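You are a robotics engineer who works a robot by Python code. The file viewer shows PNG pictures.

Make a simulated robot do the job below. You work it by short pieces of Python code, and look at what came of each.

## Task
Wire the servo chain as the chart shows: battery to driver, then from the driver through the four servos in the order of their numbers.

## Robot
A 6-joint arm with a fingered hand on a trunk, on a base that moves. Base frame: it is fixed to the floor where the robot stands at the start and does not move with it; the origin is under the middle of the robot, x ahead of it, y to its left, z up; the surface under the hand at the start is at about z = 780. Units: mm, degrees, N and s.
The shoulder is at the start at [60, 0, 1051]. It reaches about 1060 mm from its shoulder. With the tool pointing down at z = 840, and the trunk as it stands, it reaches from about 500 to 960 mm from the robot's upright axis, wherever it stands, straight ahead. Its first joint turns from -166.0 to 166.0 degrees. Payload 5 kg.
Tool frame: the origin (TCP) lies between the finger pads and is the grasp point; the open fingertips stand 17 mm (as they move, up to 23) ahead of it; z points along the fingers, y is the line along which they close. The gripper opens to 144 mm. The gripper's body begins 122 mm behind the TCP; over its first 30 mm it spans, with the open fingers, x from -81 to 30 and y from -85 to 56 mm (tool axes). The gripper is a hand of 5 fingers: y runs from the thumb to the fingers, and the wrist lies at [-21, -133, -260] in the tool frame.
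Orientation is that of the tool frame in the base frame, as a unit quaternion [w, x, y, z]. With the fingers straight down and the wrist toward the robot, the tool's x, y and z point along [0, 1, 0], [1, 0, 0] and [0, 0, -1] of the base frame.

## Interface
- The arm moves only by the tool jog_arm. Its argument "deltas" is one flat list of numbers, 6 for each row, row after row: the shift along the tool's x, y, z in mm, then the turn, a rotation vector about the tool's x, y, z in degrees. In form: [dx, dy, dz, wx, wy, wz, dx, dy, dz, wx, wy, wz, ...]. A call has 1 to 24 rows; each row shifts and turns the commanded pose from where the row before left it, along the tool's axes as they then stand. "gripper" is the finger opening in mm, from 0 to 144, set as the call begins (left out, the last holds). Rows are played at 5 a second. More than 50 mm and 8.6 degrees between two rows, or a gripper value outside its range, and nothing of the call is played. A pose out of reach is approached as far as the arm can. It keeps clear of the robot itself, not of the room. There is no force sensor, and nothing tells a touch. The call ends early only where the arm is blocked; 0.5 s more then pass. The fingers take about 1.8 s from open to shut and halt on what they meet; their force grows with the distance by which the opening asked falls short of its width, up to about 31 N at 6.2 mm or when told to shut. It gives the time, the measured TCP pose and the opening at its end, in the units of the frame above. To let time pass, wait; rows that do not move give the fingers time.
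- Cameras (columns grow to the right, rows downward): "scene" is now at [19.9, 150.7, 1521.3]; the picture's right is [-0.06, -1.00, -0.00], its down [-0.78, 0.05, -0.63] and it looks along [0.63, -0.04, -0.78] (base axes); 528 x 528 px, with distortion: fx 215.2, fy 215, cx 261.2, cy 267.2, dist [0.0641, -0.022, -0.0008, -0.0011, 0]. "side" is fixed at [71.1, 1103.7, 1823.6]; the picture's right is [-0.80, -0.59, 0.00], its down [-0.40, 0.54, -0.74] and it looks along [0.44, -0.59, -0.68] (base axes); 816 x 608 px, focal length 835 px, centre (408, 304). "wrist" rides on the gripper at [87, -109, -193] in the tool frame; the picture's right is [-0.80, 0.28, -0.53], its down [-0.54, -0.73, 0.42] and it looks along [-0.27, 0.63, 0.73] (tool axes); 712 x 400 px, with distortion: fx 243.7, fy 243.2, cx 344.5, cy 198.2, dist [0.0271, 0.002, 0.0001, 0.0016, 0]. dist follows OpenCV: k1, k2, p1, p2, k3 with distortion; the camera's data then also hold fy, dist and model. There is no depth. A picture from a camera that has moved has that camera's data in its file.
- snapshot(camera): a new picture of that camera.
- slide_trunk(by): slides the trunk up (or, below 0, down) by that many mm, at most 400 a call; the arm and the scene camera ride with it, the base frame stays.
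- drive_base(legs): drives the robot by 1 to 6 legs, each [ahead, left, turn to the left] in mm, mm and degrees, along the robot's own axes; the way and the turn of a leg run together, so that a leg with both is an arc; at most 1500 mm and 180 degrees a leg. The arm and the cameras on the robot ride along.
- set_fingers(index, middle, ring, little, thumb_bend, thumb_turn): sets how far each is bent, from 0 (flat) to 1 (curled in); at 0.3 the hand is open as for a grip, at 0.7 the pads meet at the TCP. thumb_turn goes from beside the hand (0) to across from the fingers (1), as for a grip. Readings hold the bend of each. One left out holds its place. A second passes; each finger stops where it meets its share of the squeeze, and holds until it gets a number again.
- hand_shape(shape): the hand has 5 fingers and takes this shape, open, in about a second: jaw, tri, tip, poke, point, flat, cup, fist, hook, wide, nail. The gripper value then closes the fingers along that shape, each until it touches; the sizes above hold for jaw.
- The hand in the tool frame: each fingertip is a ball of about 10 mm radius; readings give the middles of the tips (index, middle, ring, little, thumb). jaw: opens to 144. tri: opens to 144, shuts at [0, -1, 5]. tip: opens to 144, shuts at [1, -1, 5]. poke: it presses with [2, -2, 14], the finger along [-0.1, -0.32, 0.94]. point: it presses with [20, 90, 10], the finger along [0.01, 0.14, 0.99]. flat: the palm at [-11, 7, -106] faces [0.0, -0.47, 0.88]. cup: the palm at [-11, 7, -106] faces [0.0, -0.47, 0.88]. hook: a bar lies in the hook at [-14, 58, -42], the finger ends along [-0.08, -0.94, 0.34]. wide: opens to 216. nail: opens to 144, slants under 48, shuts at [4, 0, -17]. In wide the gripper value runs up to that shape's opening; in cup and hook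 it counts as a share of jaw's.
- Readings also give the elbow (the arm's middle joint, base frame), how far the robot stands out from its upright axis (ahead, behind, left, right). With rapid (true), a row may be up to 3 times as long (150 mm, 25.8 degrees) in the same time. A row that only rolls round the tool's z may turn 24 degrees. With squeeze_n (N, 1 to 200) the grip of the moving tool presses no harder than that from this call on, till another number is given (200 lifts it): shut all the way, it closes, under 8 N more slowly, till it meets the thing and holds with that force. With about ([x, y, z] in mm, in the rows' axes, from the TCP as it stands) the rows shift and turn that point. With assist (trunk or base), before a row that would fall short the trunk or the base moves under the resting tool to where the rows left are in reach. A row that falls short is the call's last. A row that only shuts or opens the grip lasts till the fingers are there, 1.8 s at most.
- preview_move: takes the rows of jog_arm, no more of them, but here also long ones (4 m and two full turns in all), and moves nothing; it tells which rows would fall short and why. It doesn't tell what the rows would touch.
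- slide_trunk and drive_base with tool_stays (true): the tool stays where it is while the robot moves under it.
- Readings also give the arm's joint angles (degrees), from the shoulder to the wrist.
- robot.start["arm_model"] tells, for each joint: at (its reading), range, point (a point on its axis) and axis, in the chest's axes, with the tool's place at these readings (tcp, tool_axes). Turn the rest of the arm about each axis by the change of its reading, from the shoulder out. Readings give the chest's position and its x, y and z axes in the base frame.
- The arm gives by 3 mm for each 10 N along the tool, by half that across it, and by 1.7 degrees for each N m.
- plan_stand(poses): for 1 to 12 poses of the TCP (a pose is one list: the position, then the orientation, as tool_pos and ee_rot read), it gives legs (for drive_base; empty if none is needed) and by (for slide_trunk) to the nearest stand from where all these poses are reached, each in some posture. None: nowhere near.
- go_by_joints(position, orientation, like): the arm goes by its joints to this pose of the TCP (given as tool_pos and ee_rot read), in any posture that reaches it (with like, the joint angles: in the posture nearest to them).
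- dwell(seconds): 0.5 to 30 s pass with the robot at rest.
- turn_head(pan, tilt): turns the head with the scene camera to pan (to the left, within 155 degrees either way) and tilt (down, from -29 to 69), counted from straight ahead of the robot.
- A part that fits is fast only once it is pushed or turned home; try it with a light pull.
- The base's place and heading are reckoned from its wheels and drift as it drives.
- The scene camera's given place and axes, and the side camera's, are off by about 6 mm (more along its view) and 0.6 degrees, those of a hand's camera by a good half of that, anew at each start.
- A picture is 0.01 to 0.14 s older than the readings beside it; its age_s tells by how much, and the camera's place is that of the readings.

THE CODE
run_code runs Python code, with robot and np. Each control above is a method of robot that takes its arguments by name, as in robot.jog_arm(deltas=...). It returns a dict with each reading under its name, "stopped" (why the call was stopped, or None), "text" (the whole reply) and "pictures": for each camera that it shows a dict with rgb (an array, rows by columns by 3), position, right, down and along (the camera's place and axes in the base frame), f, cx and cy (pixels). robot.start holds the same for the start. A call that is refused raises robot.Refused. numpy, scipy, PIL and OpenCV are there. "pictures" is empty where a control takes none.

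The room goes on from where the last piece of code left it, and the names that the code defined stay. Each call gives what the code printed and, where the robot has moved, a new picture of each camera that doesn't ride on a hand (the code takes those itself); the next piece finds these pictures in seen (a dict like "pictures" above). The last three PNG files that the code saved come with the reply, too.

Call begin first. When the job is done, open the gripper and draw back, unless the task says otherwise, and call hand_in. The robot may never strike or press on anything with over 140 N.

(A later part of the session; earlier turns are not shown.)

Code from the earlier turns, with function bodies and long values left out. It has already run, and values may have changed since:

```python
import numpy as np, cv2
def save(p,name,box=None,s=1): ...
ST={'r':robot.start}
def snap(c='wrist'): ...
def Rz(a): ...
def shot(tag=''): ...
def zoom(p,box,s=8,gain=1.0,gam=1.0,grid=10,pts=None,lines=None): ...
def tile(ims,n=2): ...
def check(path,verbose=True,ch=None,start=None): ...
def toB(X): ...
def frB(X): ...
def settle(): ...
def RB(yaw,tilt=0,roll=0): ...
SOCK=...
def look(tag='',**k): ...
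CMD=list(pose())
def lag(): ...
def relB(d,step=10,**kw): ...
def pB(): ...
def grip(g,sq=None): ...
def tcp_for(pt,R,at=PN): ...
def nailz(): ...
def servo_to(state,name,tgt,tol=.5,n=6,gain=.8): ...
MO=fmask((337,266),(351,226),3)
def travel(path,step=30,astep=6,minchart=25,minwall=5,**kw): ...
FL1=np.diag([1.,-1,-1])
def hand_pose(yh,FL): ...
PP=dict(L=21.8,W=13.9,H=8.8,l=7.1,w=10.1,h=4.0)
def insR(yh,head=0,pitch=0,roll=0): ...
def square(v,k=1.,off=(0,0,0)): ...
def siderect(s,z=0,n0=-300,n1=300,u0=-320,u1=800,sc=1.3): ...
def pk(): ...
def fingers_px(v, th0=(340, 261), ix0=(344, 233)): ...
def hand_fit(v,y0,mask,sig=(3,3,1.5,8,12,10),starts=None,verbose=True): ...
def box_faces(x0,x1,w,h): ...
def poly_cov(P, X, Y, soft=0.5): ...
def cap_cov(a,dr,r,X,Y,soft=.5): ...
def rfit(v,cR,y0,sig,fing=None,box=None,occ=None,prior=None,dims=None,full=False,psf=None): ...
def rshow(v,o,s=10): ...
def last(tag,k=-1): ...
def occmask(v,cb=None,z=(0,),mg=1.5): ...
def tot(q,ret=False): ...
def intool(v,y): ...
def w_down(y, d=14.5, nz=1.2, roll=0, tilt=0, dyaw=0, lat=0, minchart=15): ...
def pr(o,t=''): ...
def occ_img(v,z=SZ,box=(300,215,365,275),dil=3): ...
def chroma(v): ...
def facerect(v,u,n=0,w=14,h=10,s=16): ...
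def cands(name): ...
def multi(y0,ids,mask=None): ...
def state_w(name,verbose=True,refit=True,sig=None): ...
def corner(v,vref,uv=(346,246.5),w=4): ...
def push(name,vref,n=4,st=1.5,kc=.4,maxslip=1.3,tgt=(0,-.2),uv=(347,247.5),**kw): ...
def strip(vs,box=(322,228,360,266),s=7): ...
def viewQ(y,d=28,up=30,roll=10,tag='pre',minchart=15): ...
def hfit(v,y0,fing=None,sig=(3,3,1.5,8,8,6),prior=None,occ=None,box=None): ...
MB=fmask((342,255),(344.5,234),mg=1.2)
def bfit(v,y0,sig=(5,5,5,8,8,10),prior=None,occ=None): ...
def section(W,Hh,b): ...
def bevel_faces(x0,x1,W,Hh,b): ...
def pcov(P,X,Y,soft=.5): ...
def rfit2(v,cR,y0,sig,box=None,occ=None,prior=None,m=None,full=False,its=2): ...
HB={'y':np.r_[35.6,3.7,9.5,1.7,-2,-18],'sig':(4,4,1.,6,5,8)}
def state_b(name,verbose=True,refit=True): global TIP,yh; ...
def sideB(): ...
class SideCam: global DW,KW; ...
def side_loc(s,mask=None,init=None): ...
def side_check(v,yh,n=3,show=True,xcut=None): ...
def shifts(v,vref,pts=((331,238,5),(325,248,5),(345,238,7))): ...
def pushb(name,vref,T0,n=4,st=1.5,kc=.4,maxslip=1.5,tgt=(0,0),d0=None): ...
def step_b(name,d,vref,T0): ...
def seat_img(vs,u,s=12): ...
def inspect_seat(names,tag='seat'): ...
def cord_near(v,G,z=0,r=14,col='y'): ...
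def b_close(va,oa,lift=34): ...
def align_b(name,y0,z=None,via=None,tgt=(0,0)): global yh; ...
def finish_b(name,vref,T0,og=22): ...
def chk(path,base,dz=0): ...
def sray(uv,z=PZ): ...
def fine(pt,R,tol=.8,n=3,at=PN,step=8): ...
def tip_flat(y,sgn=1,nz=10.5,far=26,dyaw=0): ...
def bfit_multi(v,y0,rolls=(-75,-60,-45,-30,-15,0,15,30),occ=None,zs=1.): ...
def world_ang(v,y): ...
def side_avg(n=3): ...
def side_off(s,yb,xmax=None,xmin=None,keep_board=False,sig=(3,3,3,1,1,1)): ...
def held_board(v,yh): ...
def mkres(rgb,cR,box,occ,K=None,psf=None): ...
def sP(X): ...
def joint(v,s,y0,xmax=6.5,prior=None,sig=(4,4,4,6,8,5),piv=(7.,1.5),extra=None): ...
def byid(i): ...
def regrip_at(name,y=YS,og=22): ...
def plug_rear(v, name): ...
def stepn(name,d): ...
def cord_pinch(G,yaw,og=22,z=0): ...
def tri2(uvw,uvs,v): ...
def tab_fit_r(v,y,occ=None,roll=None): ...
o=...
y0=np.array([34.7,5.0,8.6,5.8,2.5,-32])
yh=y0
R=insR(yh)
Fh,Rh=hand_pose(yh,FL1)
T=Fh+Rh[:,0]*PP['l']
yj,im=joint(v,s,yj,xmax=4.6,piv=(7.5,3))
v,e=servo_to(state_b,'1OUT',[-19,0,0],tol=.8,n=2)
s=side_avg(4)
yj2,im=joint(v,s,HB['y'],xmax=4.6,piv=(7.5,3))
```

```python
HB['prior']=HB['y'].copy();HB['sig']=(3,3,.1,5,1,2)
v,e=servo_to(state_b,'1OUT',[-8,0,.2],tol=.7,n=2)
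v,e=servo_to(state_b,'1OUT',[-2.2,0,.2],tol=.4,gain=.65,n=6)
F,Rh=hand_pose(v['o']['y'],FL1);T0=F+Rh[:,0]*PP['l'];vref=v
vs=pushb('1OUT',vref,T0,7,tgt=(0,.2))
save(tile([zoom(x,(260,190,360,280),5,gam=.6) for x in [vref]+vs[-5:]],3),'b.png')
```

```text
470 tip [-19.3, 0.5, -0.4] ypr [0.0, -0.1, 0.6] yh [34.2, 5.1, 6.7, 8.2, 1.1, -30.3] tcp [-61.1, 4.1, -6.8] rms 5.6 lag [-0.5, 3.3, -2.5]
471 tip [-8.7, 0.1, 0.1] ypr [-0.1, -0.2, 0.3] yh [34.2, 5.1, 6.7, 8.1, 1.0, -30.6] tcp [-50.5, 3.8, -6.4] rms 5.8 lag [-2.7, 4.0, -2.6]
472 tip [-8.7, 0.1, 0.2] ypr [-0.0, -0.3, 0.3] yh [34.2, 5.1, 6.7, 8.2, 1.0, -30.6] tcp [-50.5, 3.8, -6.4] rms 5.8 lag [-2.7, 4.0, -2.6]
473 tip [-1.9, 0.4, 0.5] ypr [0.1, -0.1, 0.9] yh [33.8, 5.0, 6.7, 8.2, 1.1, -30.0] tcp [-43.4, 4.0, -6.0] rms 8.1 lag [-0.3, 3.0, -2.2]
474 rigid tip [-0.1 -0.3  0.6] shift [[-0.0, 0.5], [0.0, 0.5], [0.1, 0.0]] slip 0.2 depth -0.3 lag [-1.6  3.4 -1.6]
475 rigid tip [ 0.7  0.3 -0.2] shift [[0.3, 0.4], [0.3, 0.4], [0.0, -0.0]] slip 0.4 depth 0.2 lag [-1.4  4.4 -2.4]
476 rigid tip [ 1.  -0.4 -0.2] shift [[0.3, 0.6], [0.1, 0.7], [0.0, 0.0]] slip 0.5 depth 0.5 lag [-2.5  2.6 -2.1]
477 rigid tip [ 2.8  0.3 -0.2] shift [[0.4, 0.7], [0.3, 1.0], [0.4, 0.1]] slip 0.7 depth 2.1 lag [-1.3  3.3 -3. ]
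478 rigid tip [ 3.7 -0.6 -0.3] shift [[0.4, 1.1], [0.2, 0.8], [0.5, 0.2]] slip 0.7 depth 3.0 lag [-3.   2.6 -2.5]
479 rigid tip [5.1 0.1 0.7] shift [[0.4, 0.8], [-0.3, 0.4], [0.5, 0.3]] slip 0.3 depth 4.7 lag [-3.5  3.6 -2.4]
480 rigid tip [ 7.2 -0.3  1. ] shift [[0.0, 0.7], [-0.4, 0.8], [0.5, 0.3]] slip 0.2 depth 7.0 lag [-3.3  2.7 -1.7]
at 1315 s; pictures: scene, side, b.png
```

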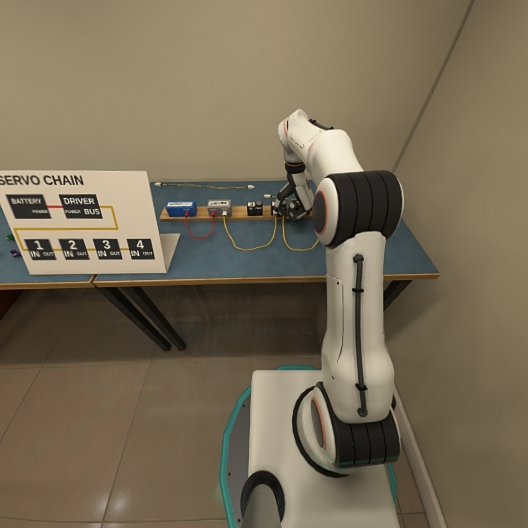

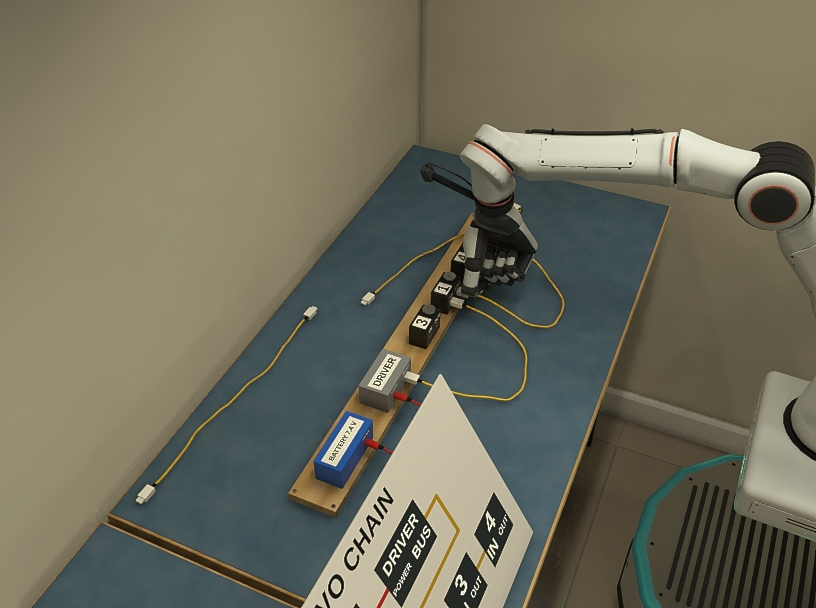

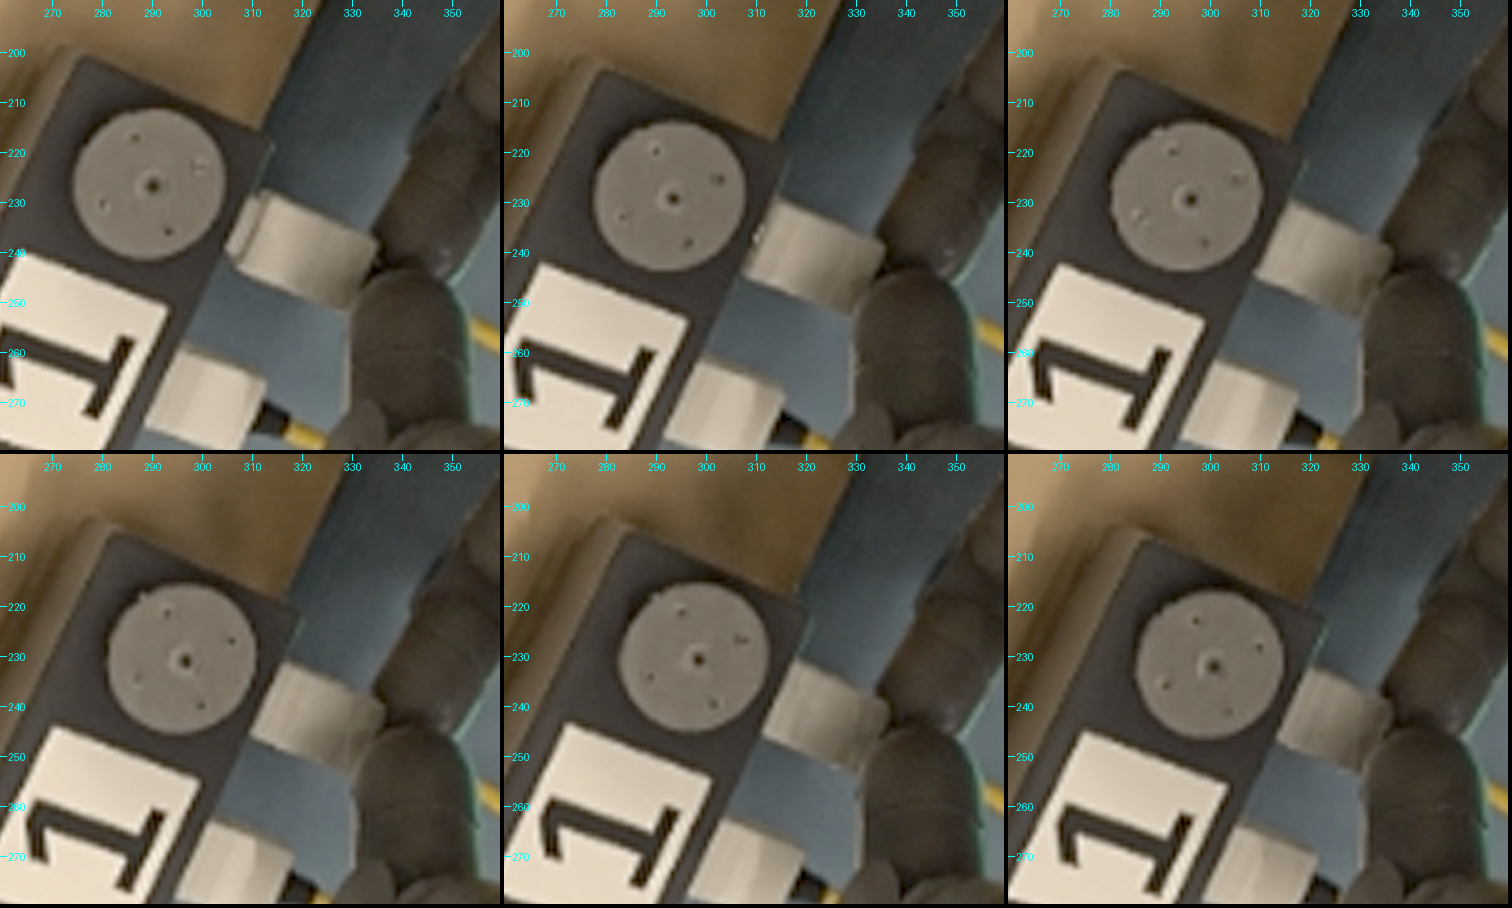

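```python
def finish2(name,og=18,lim=-5.5,pull=2.8):
    vs=[]
    for k in range(7):
        vs.append(stepn(name,[1.6,0,0]))
        if lag()[0]<lim:break
    t0=vs[-1]['tb'][0][0]
    for k in range(8):
        vs.append(stepn(name,[-2.2 if k<2 else -1.4,0,0]))
        if vs[-1]['tb'][0][0]<t0-pull:break
    for k in range(8):
        vs.append(stepn(name,[2,0,0]))
        if lag()[0]<lim+.5:break
    relB([-3.5,0,0],step=2);settle();grip(og);relB([-4,0,25],step=5);settle();v=look(name,mask=MO);print('rear',plug_rear(v,name));return vs+[v]
vs=finish2('1OUT',og=16)
v=inspect_seat(['1OUT','1IN']);print([round(plug_rear(v,n),1) for n in ('1OUT','1IN')])
save(np.hstack([seat_img([v],SOCK[n],12) for n in ('1IN','1OUT')]),'b.png');save(v,'c.png',s=1.5)
```

```text
481 tcp [-33.2   3.   -6.1] rear -19.0 lag [-3.1  3.6 -2.3]
482 tcp [-32.8   2.7  -6.3] rear -19.1 lag [-4.2  3.5 -2.5]
483 tcp [-32.4   3.   -6.6] rear -18.6 lag [-4.8  2.7 -2.9]
484 tcp [-31.9   3.4  -6.2] rear -18.1 lag [-5.8  3.1 -2.6]
485 tcp [-32.    3.3  -6. ] rear -18.4 lag [-3.7  3.1 -2.5]
486 tcp [-32.3   3.2  -6.1] rear -18.1 lag [-2.6  2.6 -2.3]
487 tcp [-32.8   3.3  -5.3] rear -18.8 lag [-1.7  2.6 -1.6]
488 tcp [-33.3   4.   -5.4] rear -18.5 lag [-0.8  3.4 -2.3]
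489 tcp [-34.7   4.1  -5.2] rear -23.3 lag [-1.3  4.1 -1.7]
490 tcp [-33.2   3.7  -5.6] rear -18.6 lag [-1.7  2.9 -0.7]
491 tcp [-33.5   3.6  -5.8] rear -19.1 lag [-3.4  2.9 -1. ]
492 tcp [-32.7   3.2  -6.7] rear -18.2 lag [-5.1  3.1 -2.1]
rear -23.300000000000104
at [ 34.25 116.15  96.87] lag [-0.75  1.15 -3.13] q [  0.4  31.6  63.2 -13.6  69.3 -30.7]
loc 979 med 0.42 [-0.17, 0.7, -0.09, -0.01, 0.14, 0.2] tcp [33.7, 116.9, 96.37]
[np.float64(-22.6), np.float64(-22.7)]
at 1339 s; pictures: scene, side, b.png, c.png
```

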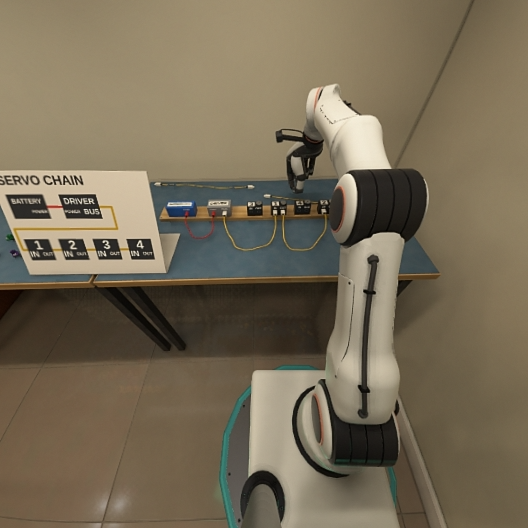

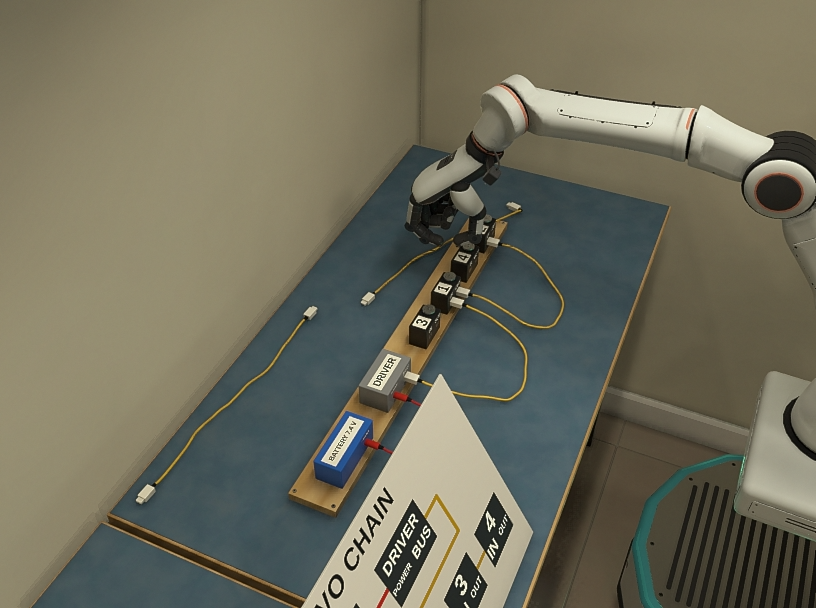

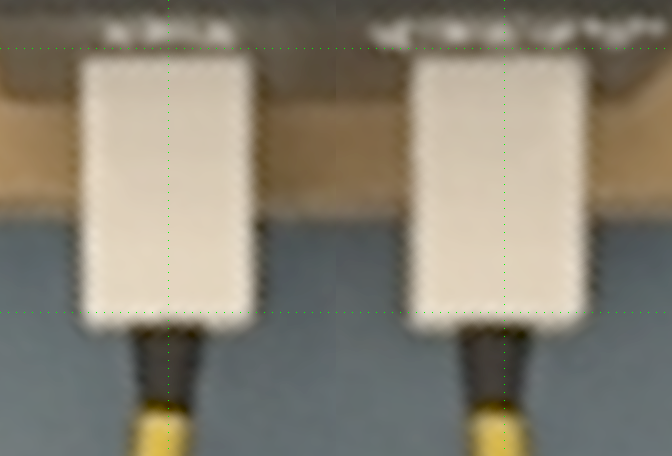

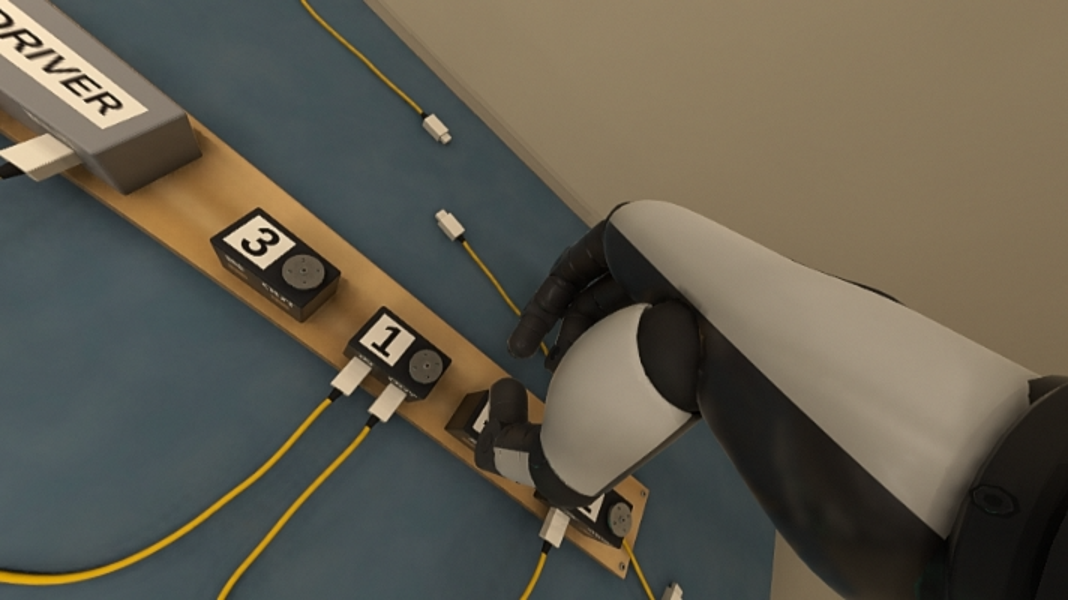

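```python
travel([((-120,120,150),RB(-20,0,5))],step=20)
s=side_avg(3);save(siderect(s,1,-310,300,-320,800,1.5),'b.png')
print(toB(ST['r']['chest position']),ST['r']['trunk travel left (down, up)'])
R=RB(-20,0,0); check([(frB(tcp_for(p,R)),R) for p in [(135,140,80),(135,140,0),(100,90,170),(40,-20,300),(-150,-120,300)]])
```

```text
at [-121.74  120.26  148.17] lag [-1.74  0.26 -1.83] q [ -6.   -0.5  99.8 -32.5  61.3  14.3]
[-736.89  104.9    92.07] [-282.0, 308.0]
[808.79 150.13 854.13] q [ -6.39  42.84  51.27 -35.2   62.    15.01] ikerr 0.0 dq 8 {'chart': (294, 18), 'wallR': (428, 20), 'wallB': (85, 3)}
[808.79 150.13 774.13] q [ -6.4   44.09  60.36 -34.91  50.39  23.26] ikerr 0.0 dq 4 {'chart': (324, 18), 'wallR': (428, 20), 'wallB': (85, 3)}
[785.6   93.67 944.13] q [ -2.22  35.46  50.66 -33.56  69.9    4.94] ikerr 0.0 dq 4 {'chart': (330, 18), 'wallR': (399, 12), 'wallB': (90, 3)}
[ 751.19  -26.81 1074.13] q [  8.42  32.86  35.72 -32.51  89.23 -16.52] ikerr 0.0 dq 4 {'chart': (382, 18), 'wallR': (289, 12), 'wallB': (129, 3)}
[ 587.75 -166.05 1074.13] q [ 25.66   0.93  79.19 -15.95  74.43 -28.69] ikerr 0.0 dq 10 {'chart': (503, 18), 'wallR': (189, 12), 'wallB': (204, 3)}
at 1342 s; pictures: scene, side, b.png
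```

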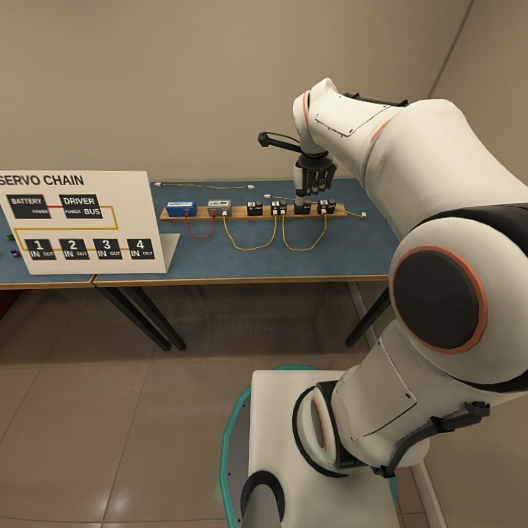

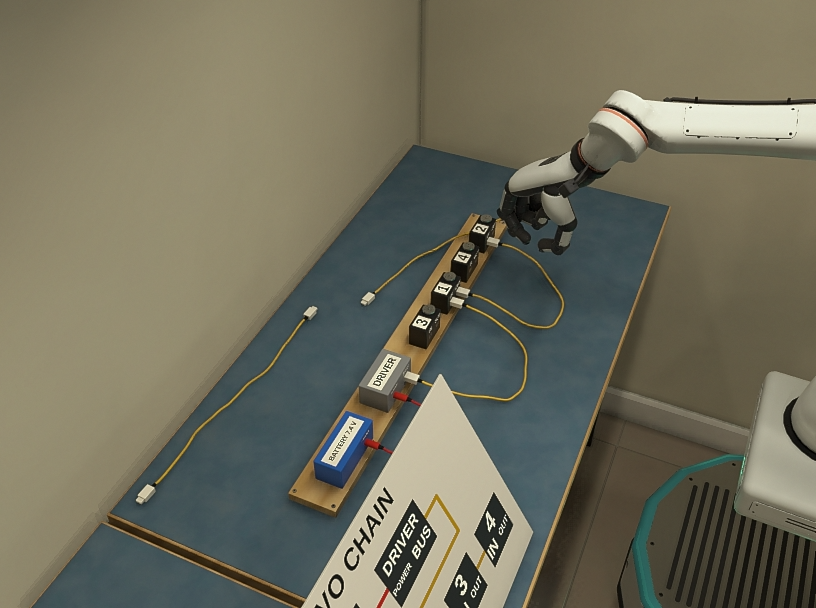

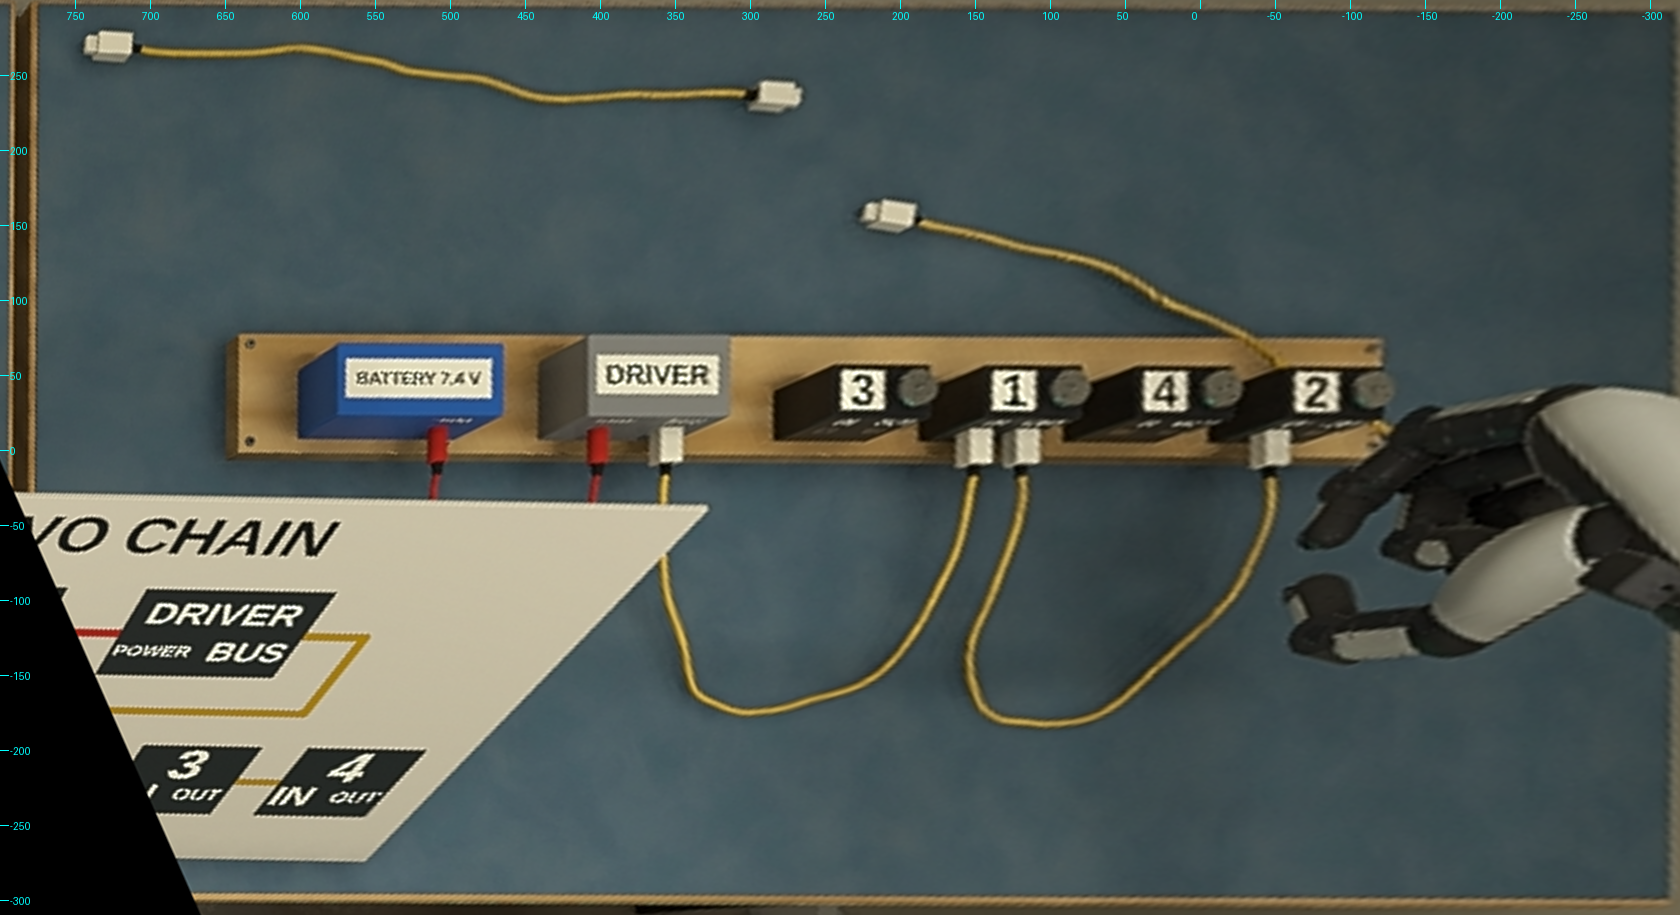

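```python
travel([((100,100,130),RB(-12,0,0))],step=20)
save(cord_pinch([135,102],-12),'b.png')
```

```text
at [ 98.26 102.69 126.67] lag [-1.74  2.69 -3.33] q [ -2.   33.6  58.9 -25.5  60.2  -0.4]
at [133.52 101.32   6.57] lag [-1.2   3.04 -1.43] q [ -1.9  42.6  61.1 -23.6  47.4   5.9]
cord [133.76 102.09   0.  ] 85.64226113801742 49
cord [132.07 102.36   0.  ] 80.91658473522796 77
down [133.95 102.47  -0.15] [-0.26  4.48  2.58]
0.0 [134.15 101.92   9.05]
at 1361 s; pictures: scene, side, b.png
```

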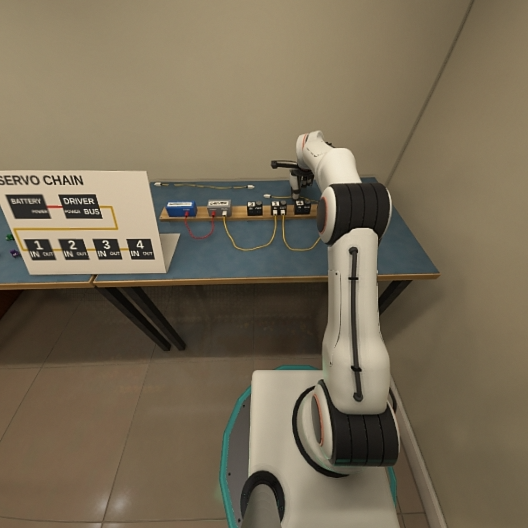

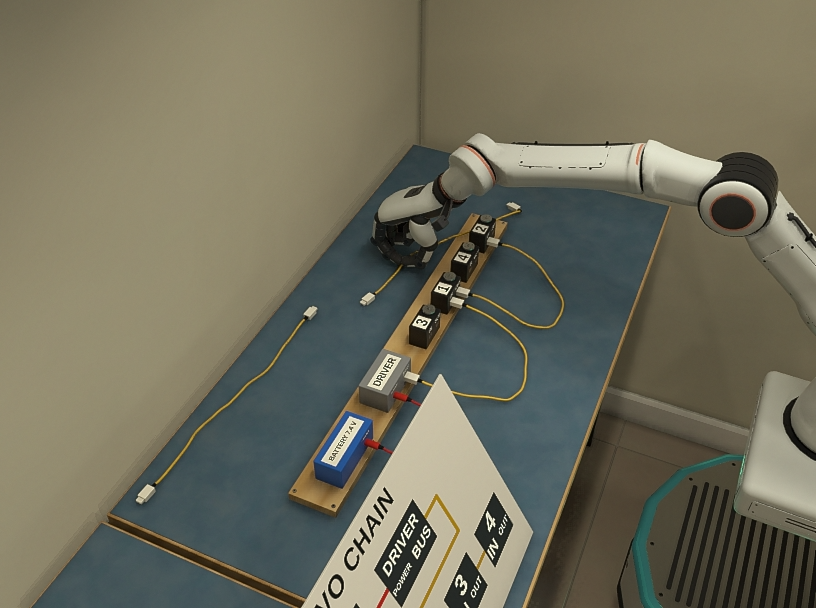

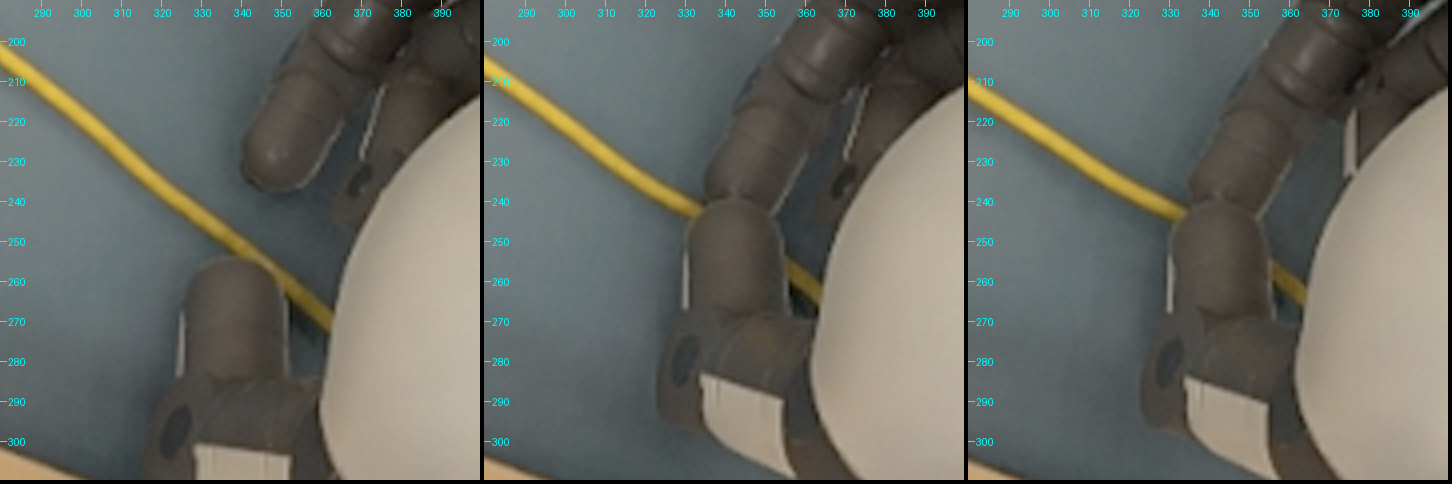

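```python
def cord_pinch(G,yaw,og=20,z=0,bias=.7,press=4.,roll=0,near=False):
    grip(og,8);R=RB(yaw,0,roll);q=pB()
    if not near: travel([((q[0],q[1],max(q[2],60)),CMD[1]),(tcp_for([G[0],G[1],55],R),R),(tcp_for([G[0],G[1],14],R),R)],step=15,astep=5)
    v=shot('cord');P,h,k=cord_near(v,np.array(G,float),z=z);print('cord',P,h,k)
    dy=(h-90-yaw+90)%180-90;yaw=yaw+np.clip(dy,-15,15);R=RB(yaw,0,roll)
    fine([P[0],P[1],4],R,tol=.8,n=3);v=shot('cord');P,h,k=cord_near(v,P,z=z);print('cord',P,h,k);P=P-Rz(yaw)@[bias,0,0]
    for i in range(7):
        e=nailz()-P;k=.6 if nailz()[2]>1 else 0.;relB([-k*e[0],-k*e[1],-2 if lag()[2]<2 else -1.2],step=2);settle()
        if lag()[2]>press :break
    va=shot('cord a');print('down',nailz(),lag());grip(0,8);vb=shot('cord b');relB([0,0,18],step=4);settle();vc=shot('cord c');print(ST['r']['finger_gap'],nailz())
    return tile([zoom(x,(280,190,400,310),4,gam=.6) for x in (va,vb,vc)],3)
save(cord_pinch([133,102],-9,near=True),'b.png')
```

```text
cord [136.08 101.82   0.  ] 86.6478017781992 74
cord [136.01 101.82   0.  ] 86.30436703409778 66
down [135.73 101.99   0.27] [-0.45  3.37  4.23]
0.2 [135.78 101.79  10.18]
at 1376 s; pictures: scene, side, b.png
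```

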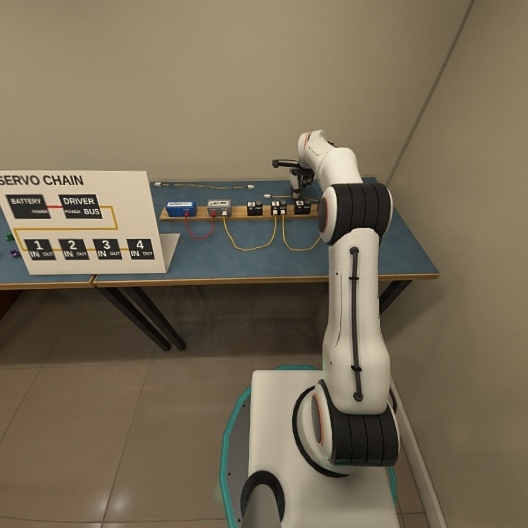

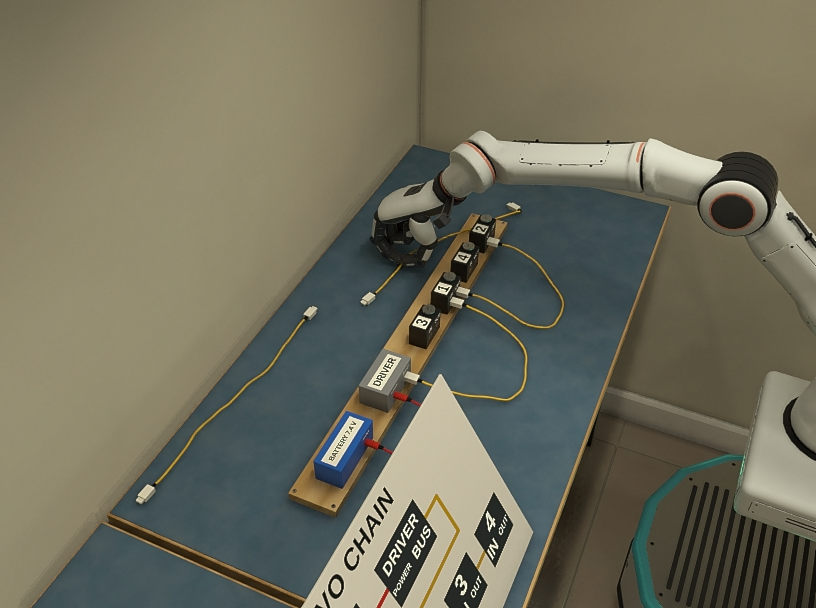

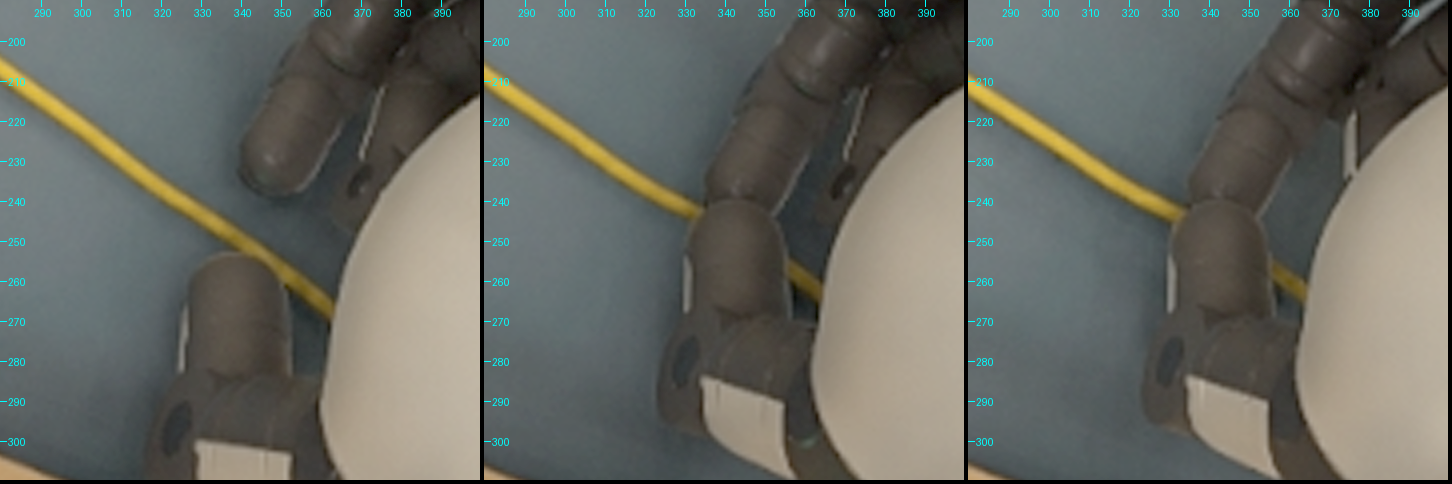

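```python
R=CMD[1]
travel([(tcp_for(p,R),R) for p in [(130,95,45),(120,78,100)]],step=8)
v=shot('lift');save(v,'c.png',s=1.5)
```

```text
at [121.26  75.99  92.47] lag [ 0.98  1.72 -1.53] q [  2.   38.6  55.6 -14.8  56.7 -15.4]
at 1380 s; pictures: scene, side, c.png
```

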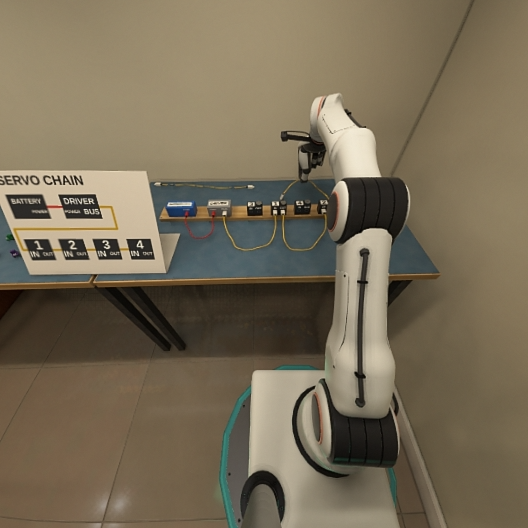

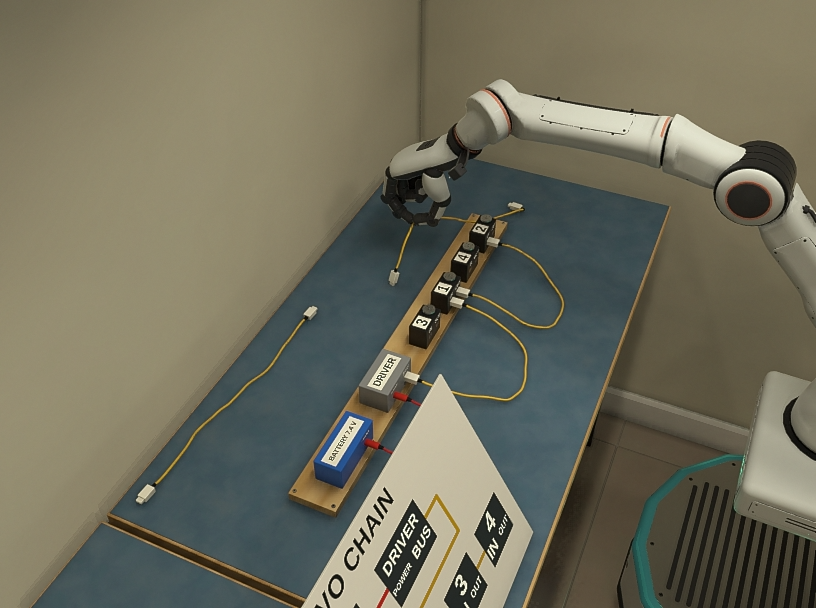

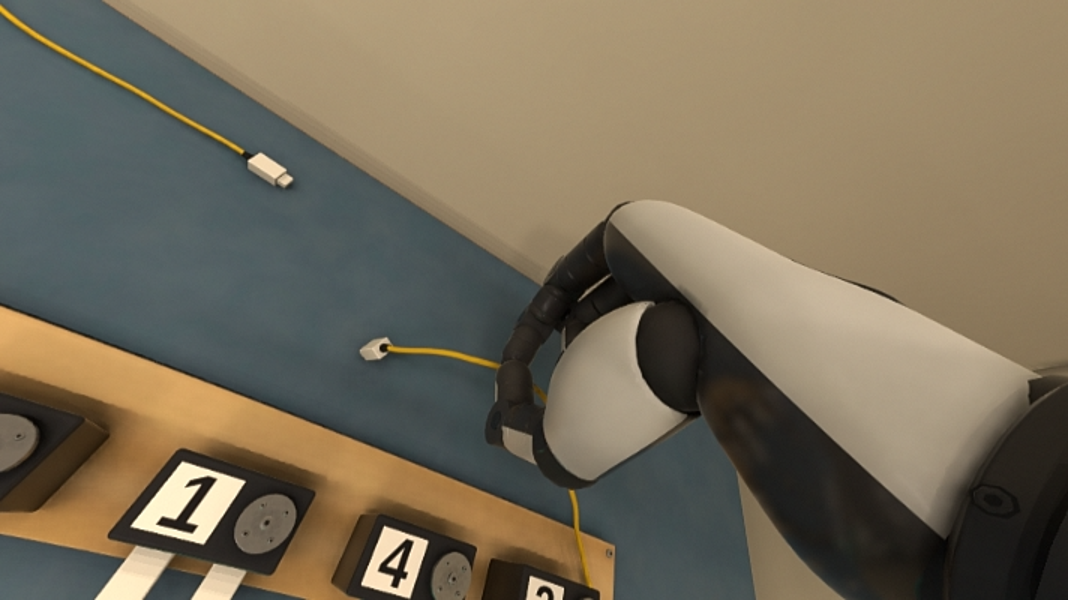

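```python
travel([(tcp_for(p,R),R) for p in [(100,40,160),(70,-10,220),(25,-80,262)]],step=8)
s0=snap('side')
R=RB(15,0,0)
travel([(tcp_for(p,R),R) for p in [(-90,-140,265)]],step=8,astep=3);s1=snap('side')
save(tile([zoom(x,(400,60,680,300),3,grid=50) for x in (s0,s1)],2),'b.png');v=shot('lift');save(v,'c.png',s=1.5)
```

```text
at [ 26.62 -81.49 253.77] lag [ 1.34  2.24 -2.23] q [ 17.7  30.2  46.  -12.6  80.5 -39.5]
at [ -88.87 -143.88  255.87] lag [-0.31 -0.43 -3.13] q [ 31.3  20.1  60.3   1.   89.3 -75.5]
at 1392 s; pictures: scene, side, b.png, c.png
```

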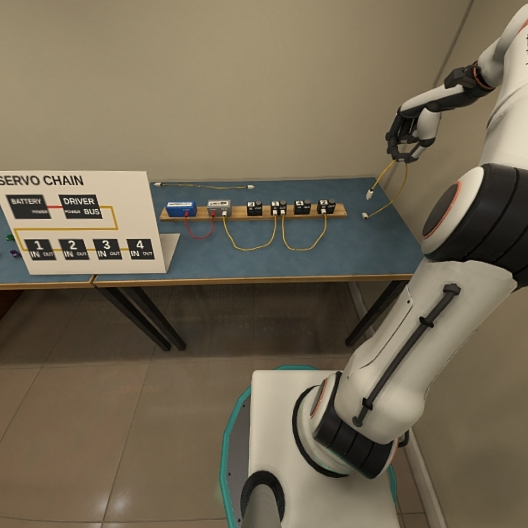

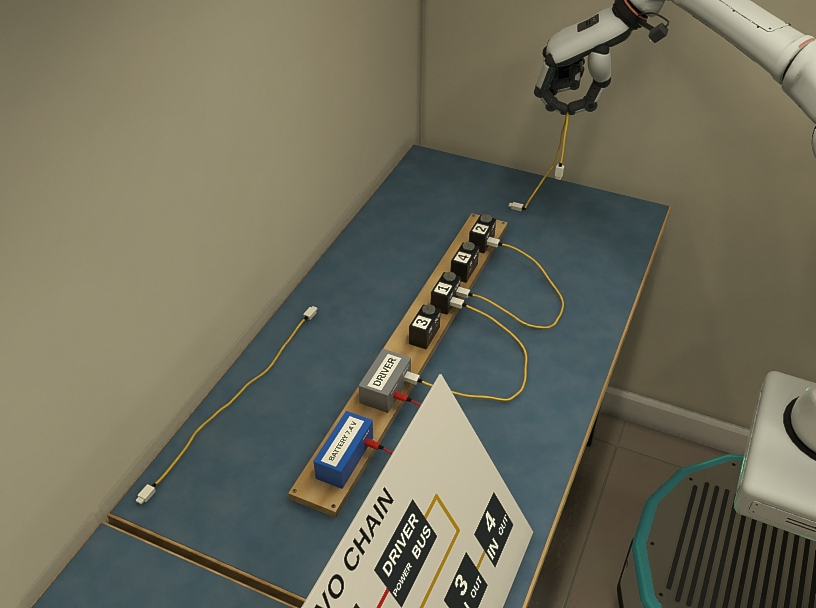

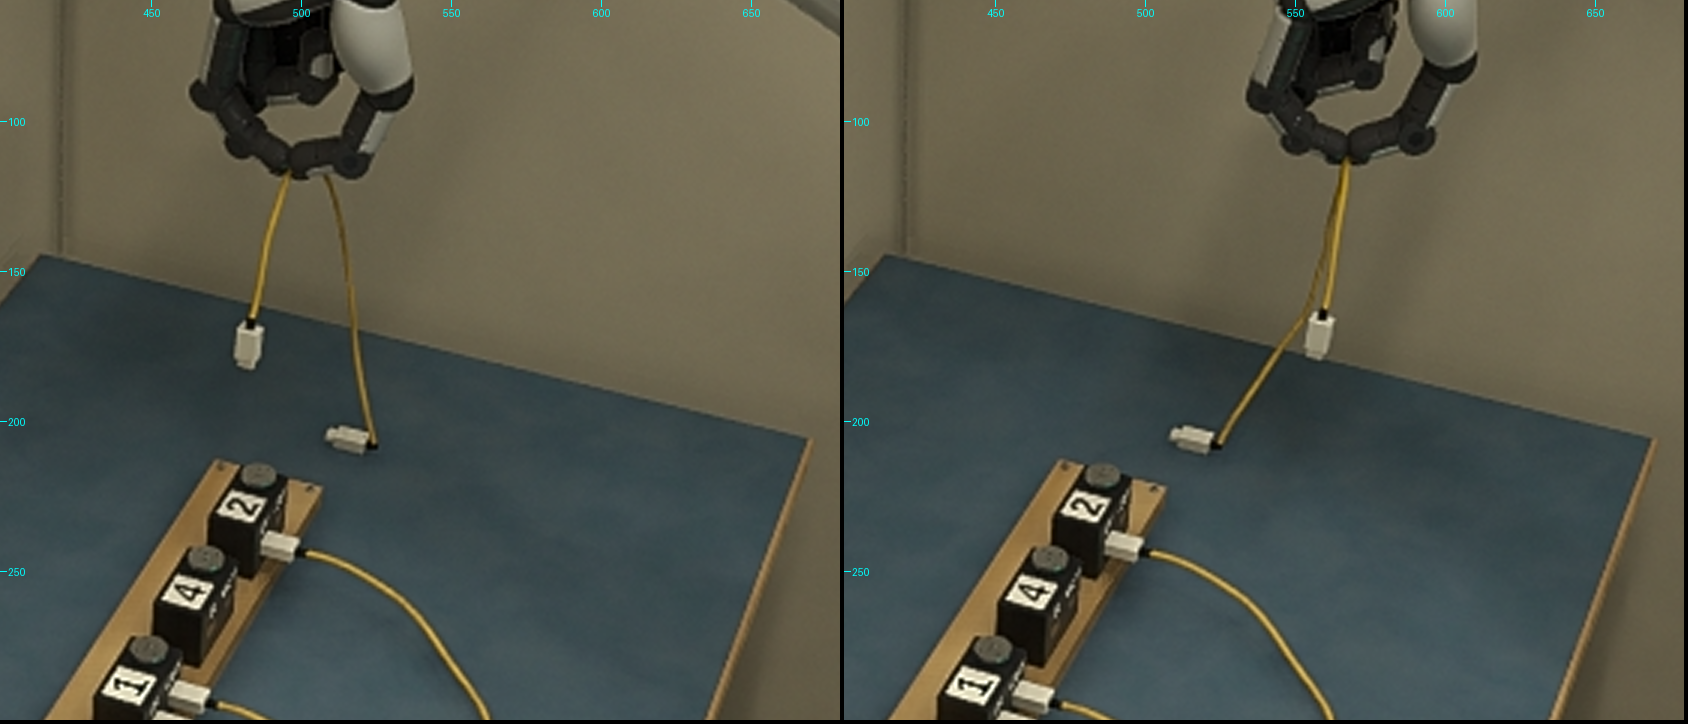

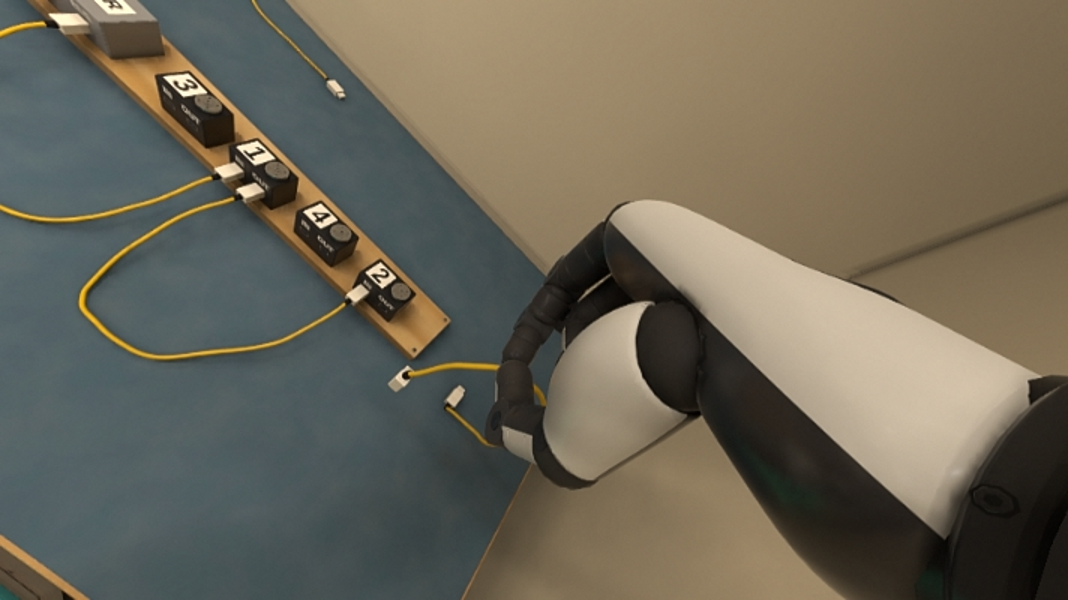

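```python
R=RB(15,0,0);R2=RB(-15,0,0)
travel([(tcp_for((-215,-140,200),R),R),(tcp_for((-215,-80,160),R),R)],step=8,astep=3);s0=snap('side')
travel([(tcp_for((-150,20,150),R2),R2),(tcp_for((-112,62,142),R2),R2)],step=8,astep=3);robot.dwell(seconds=1);s1=snap('side')
save(tile([zoom(x,(400,140,680,380),3,grid=50) for x in (s0,s1)],2),'b.png');v=shot('lift');save(v,'c.png',s=1.5)
```

```text
at [-215.85  -82.74  152.67] lag [-2.29  0.71 -1.33] q [ 33.9  -5.3 105.7  14.   69.  -81.6]
at [-112.62   60.51  134.47] lag [-0.15  2.21 -1.53] q [  2.6  -2.8 105.6 -21.6  47.6   3.1]
at 1406 s; pictures: scene, side, b.png, c.png
```

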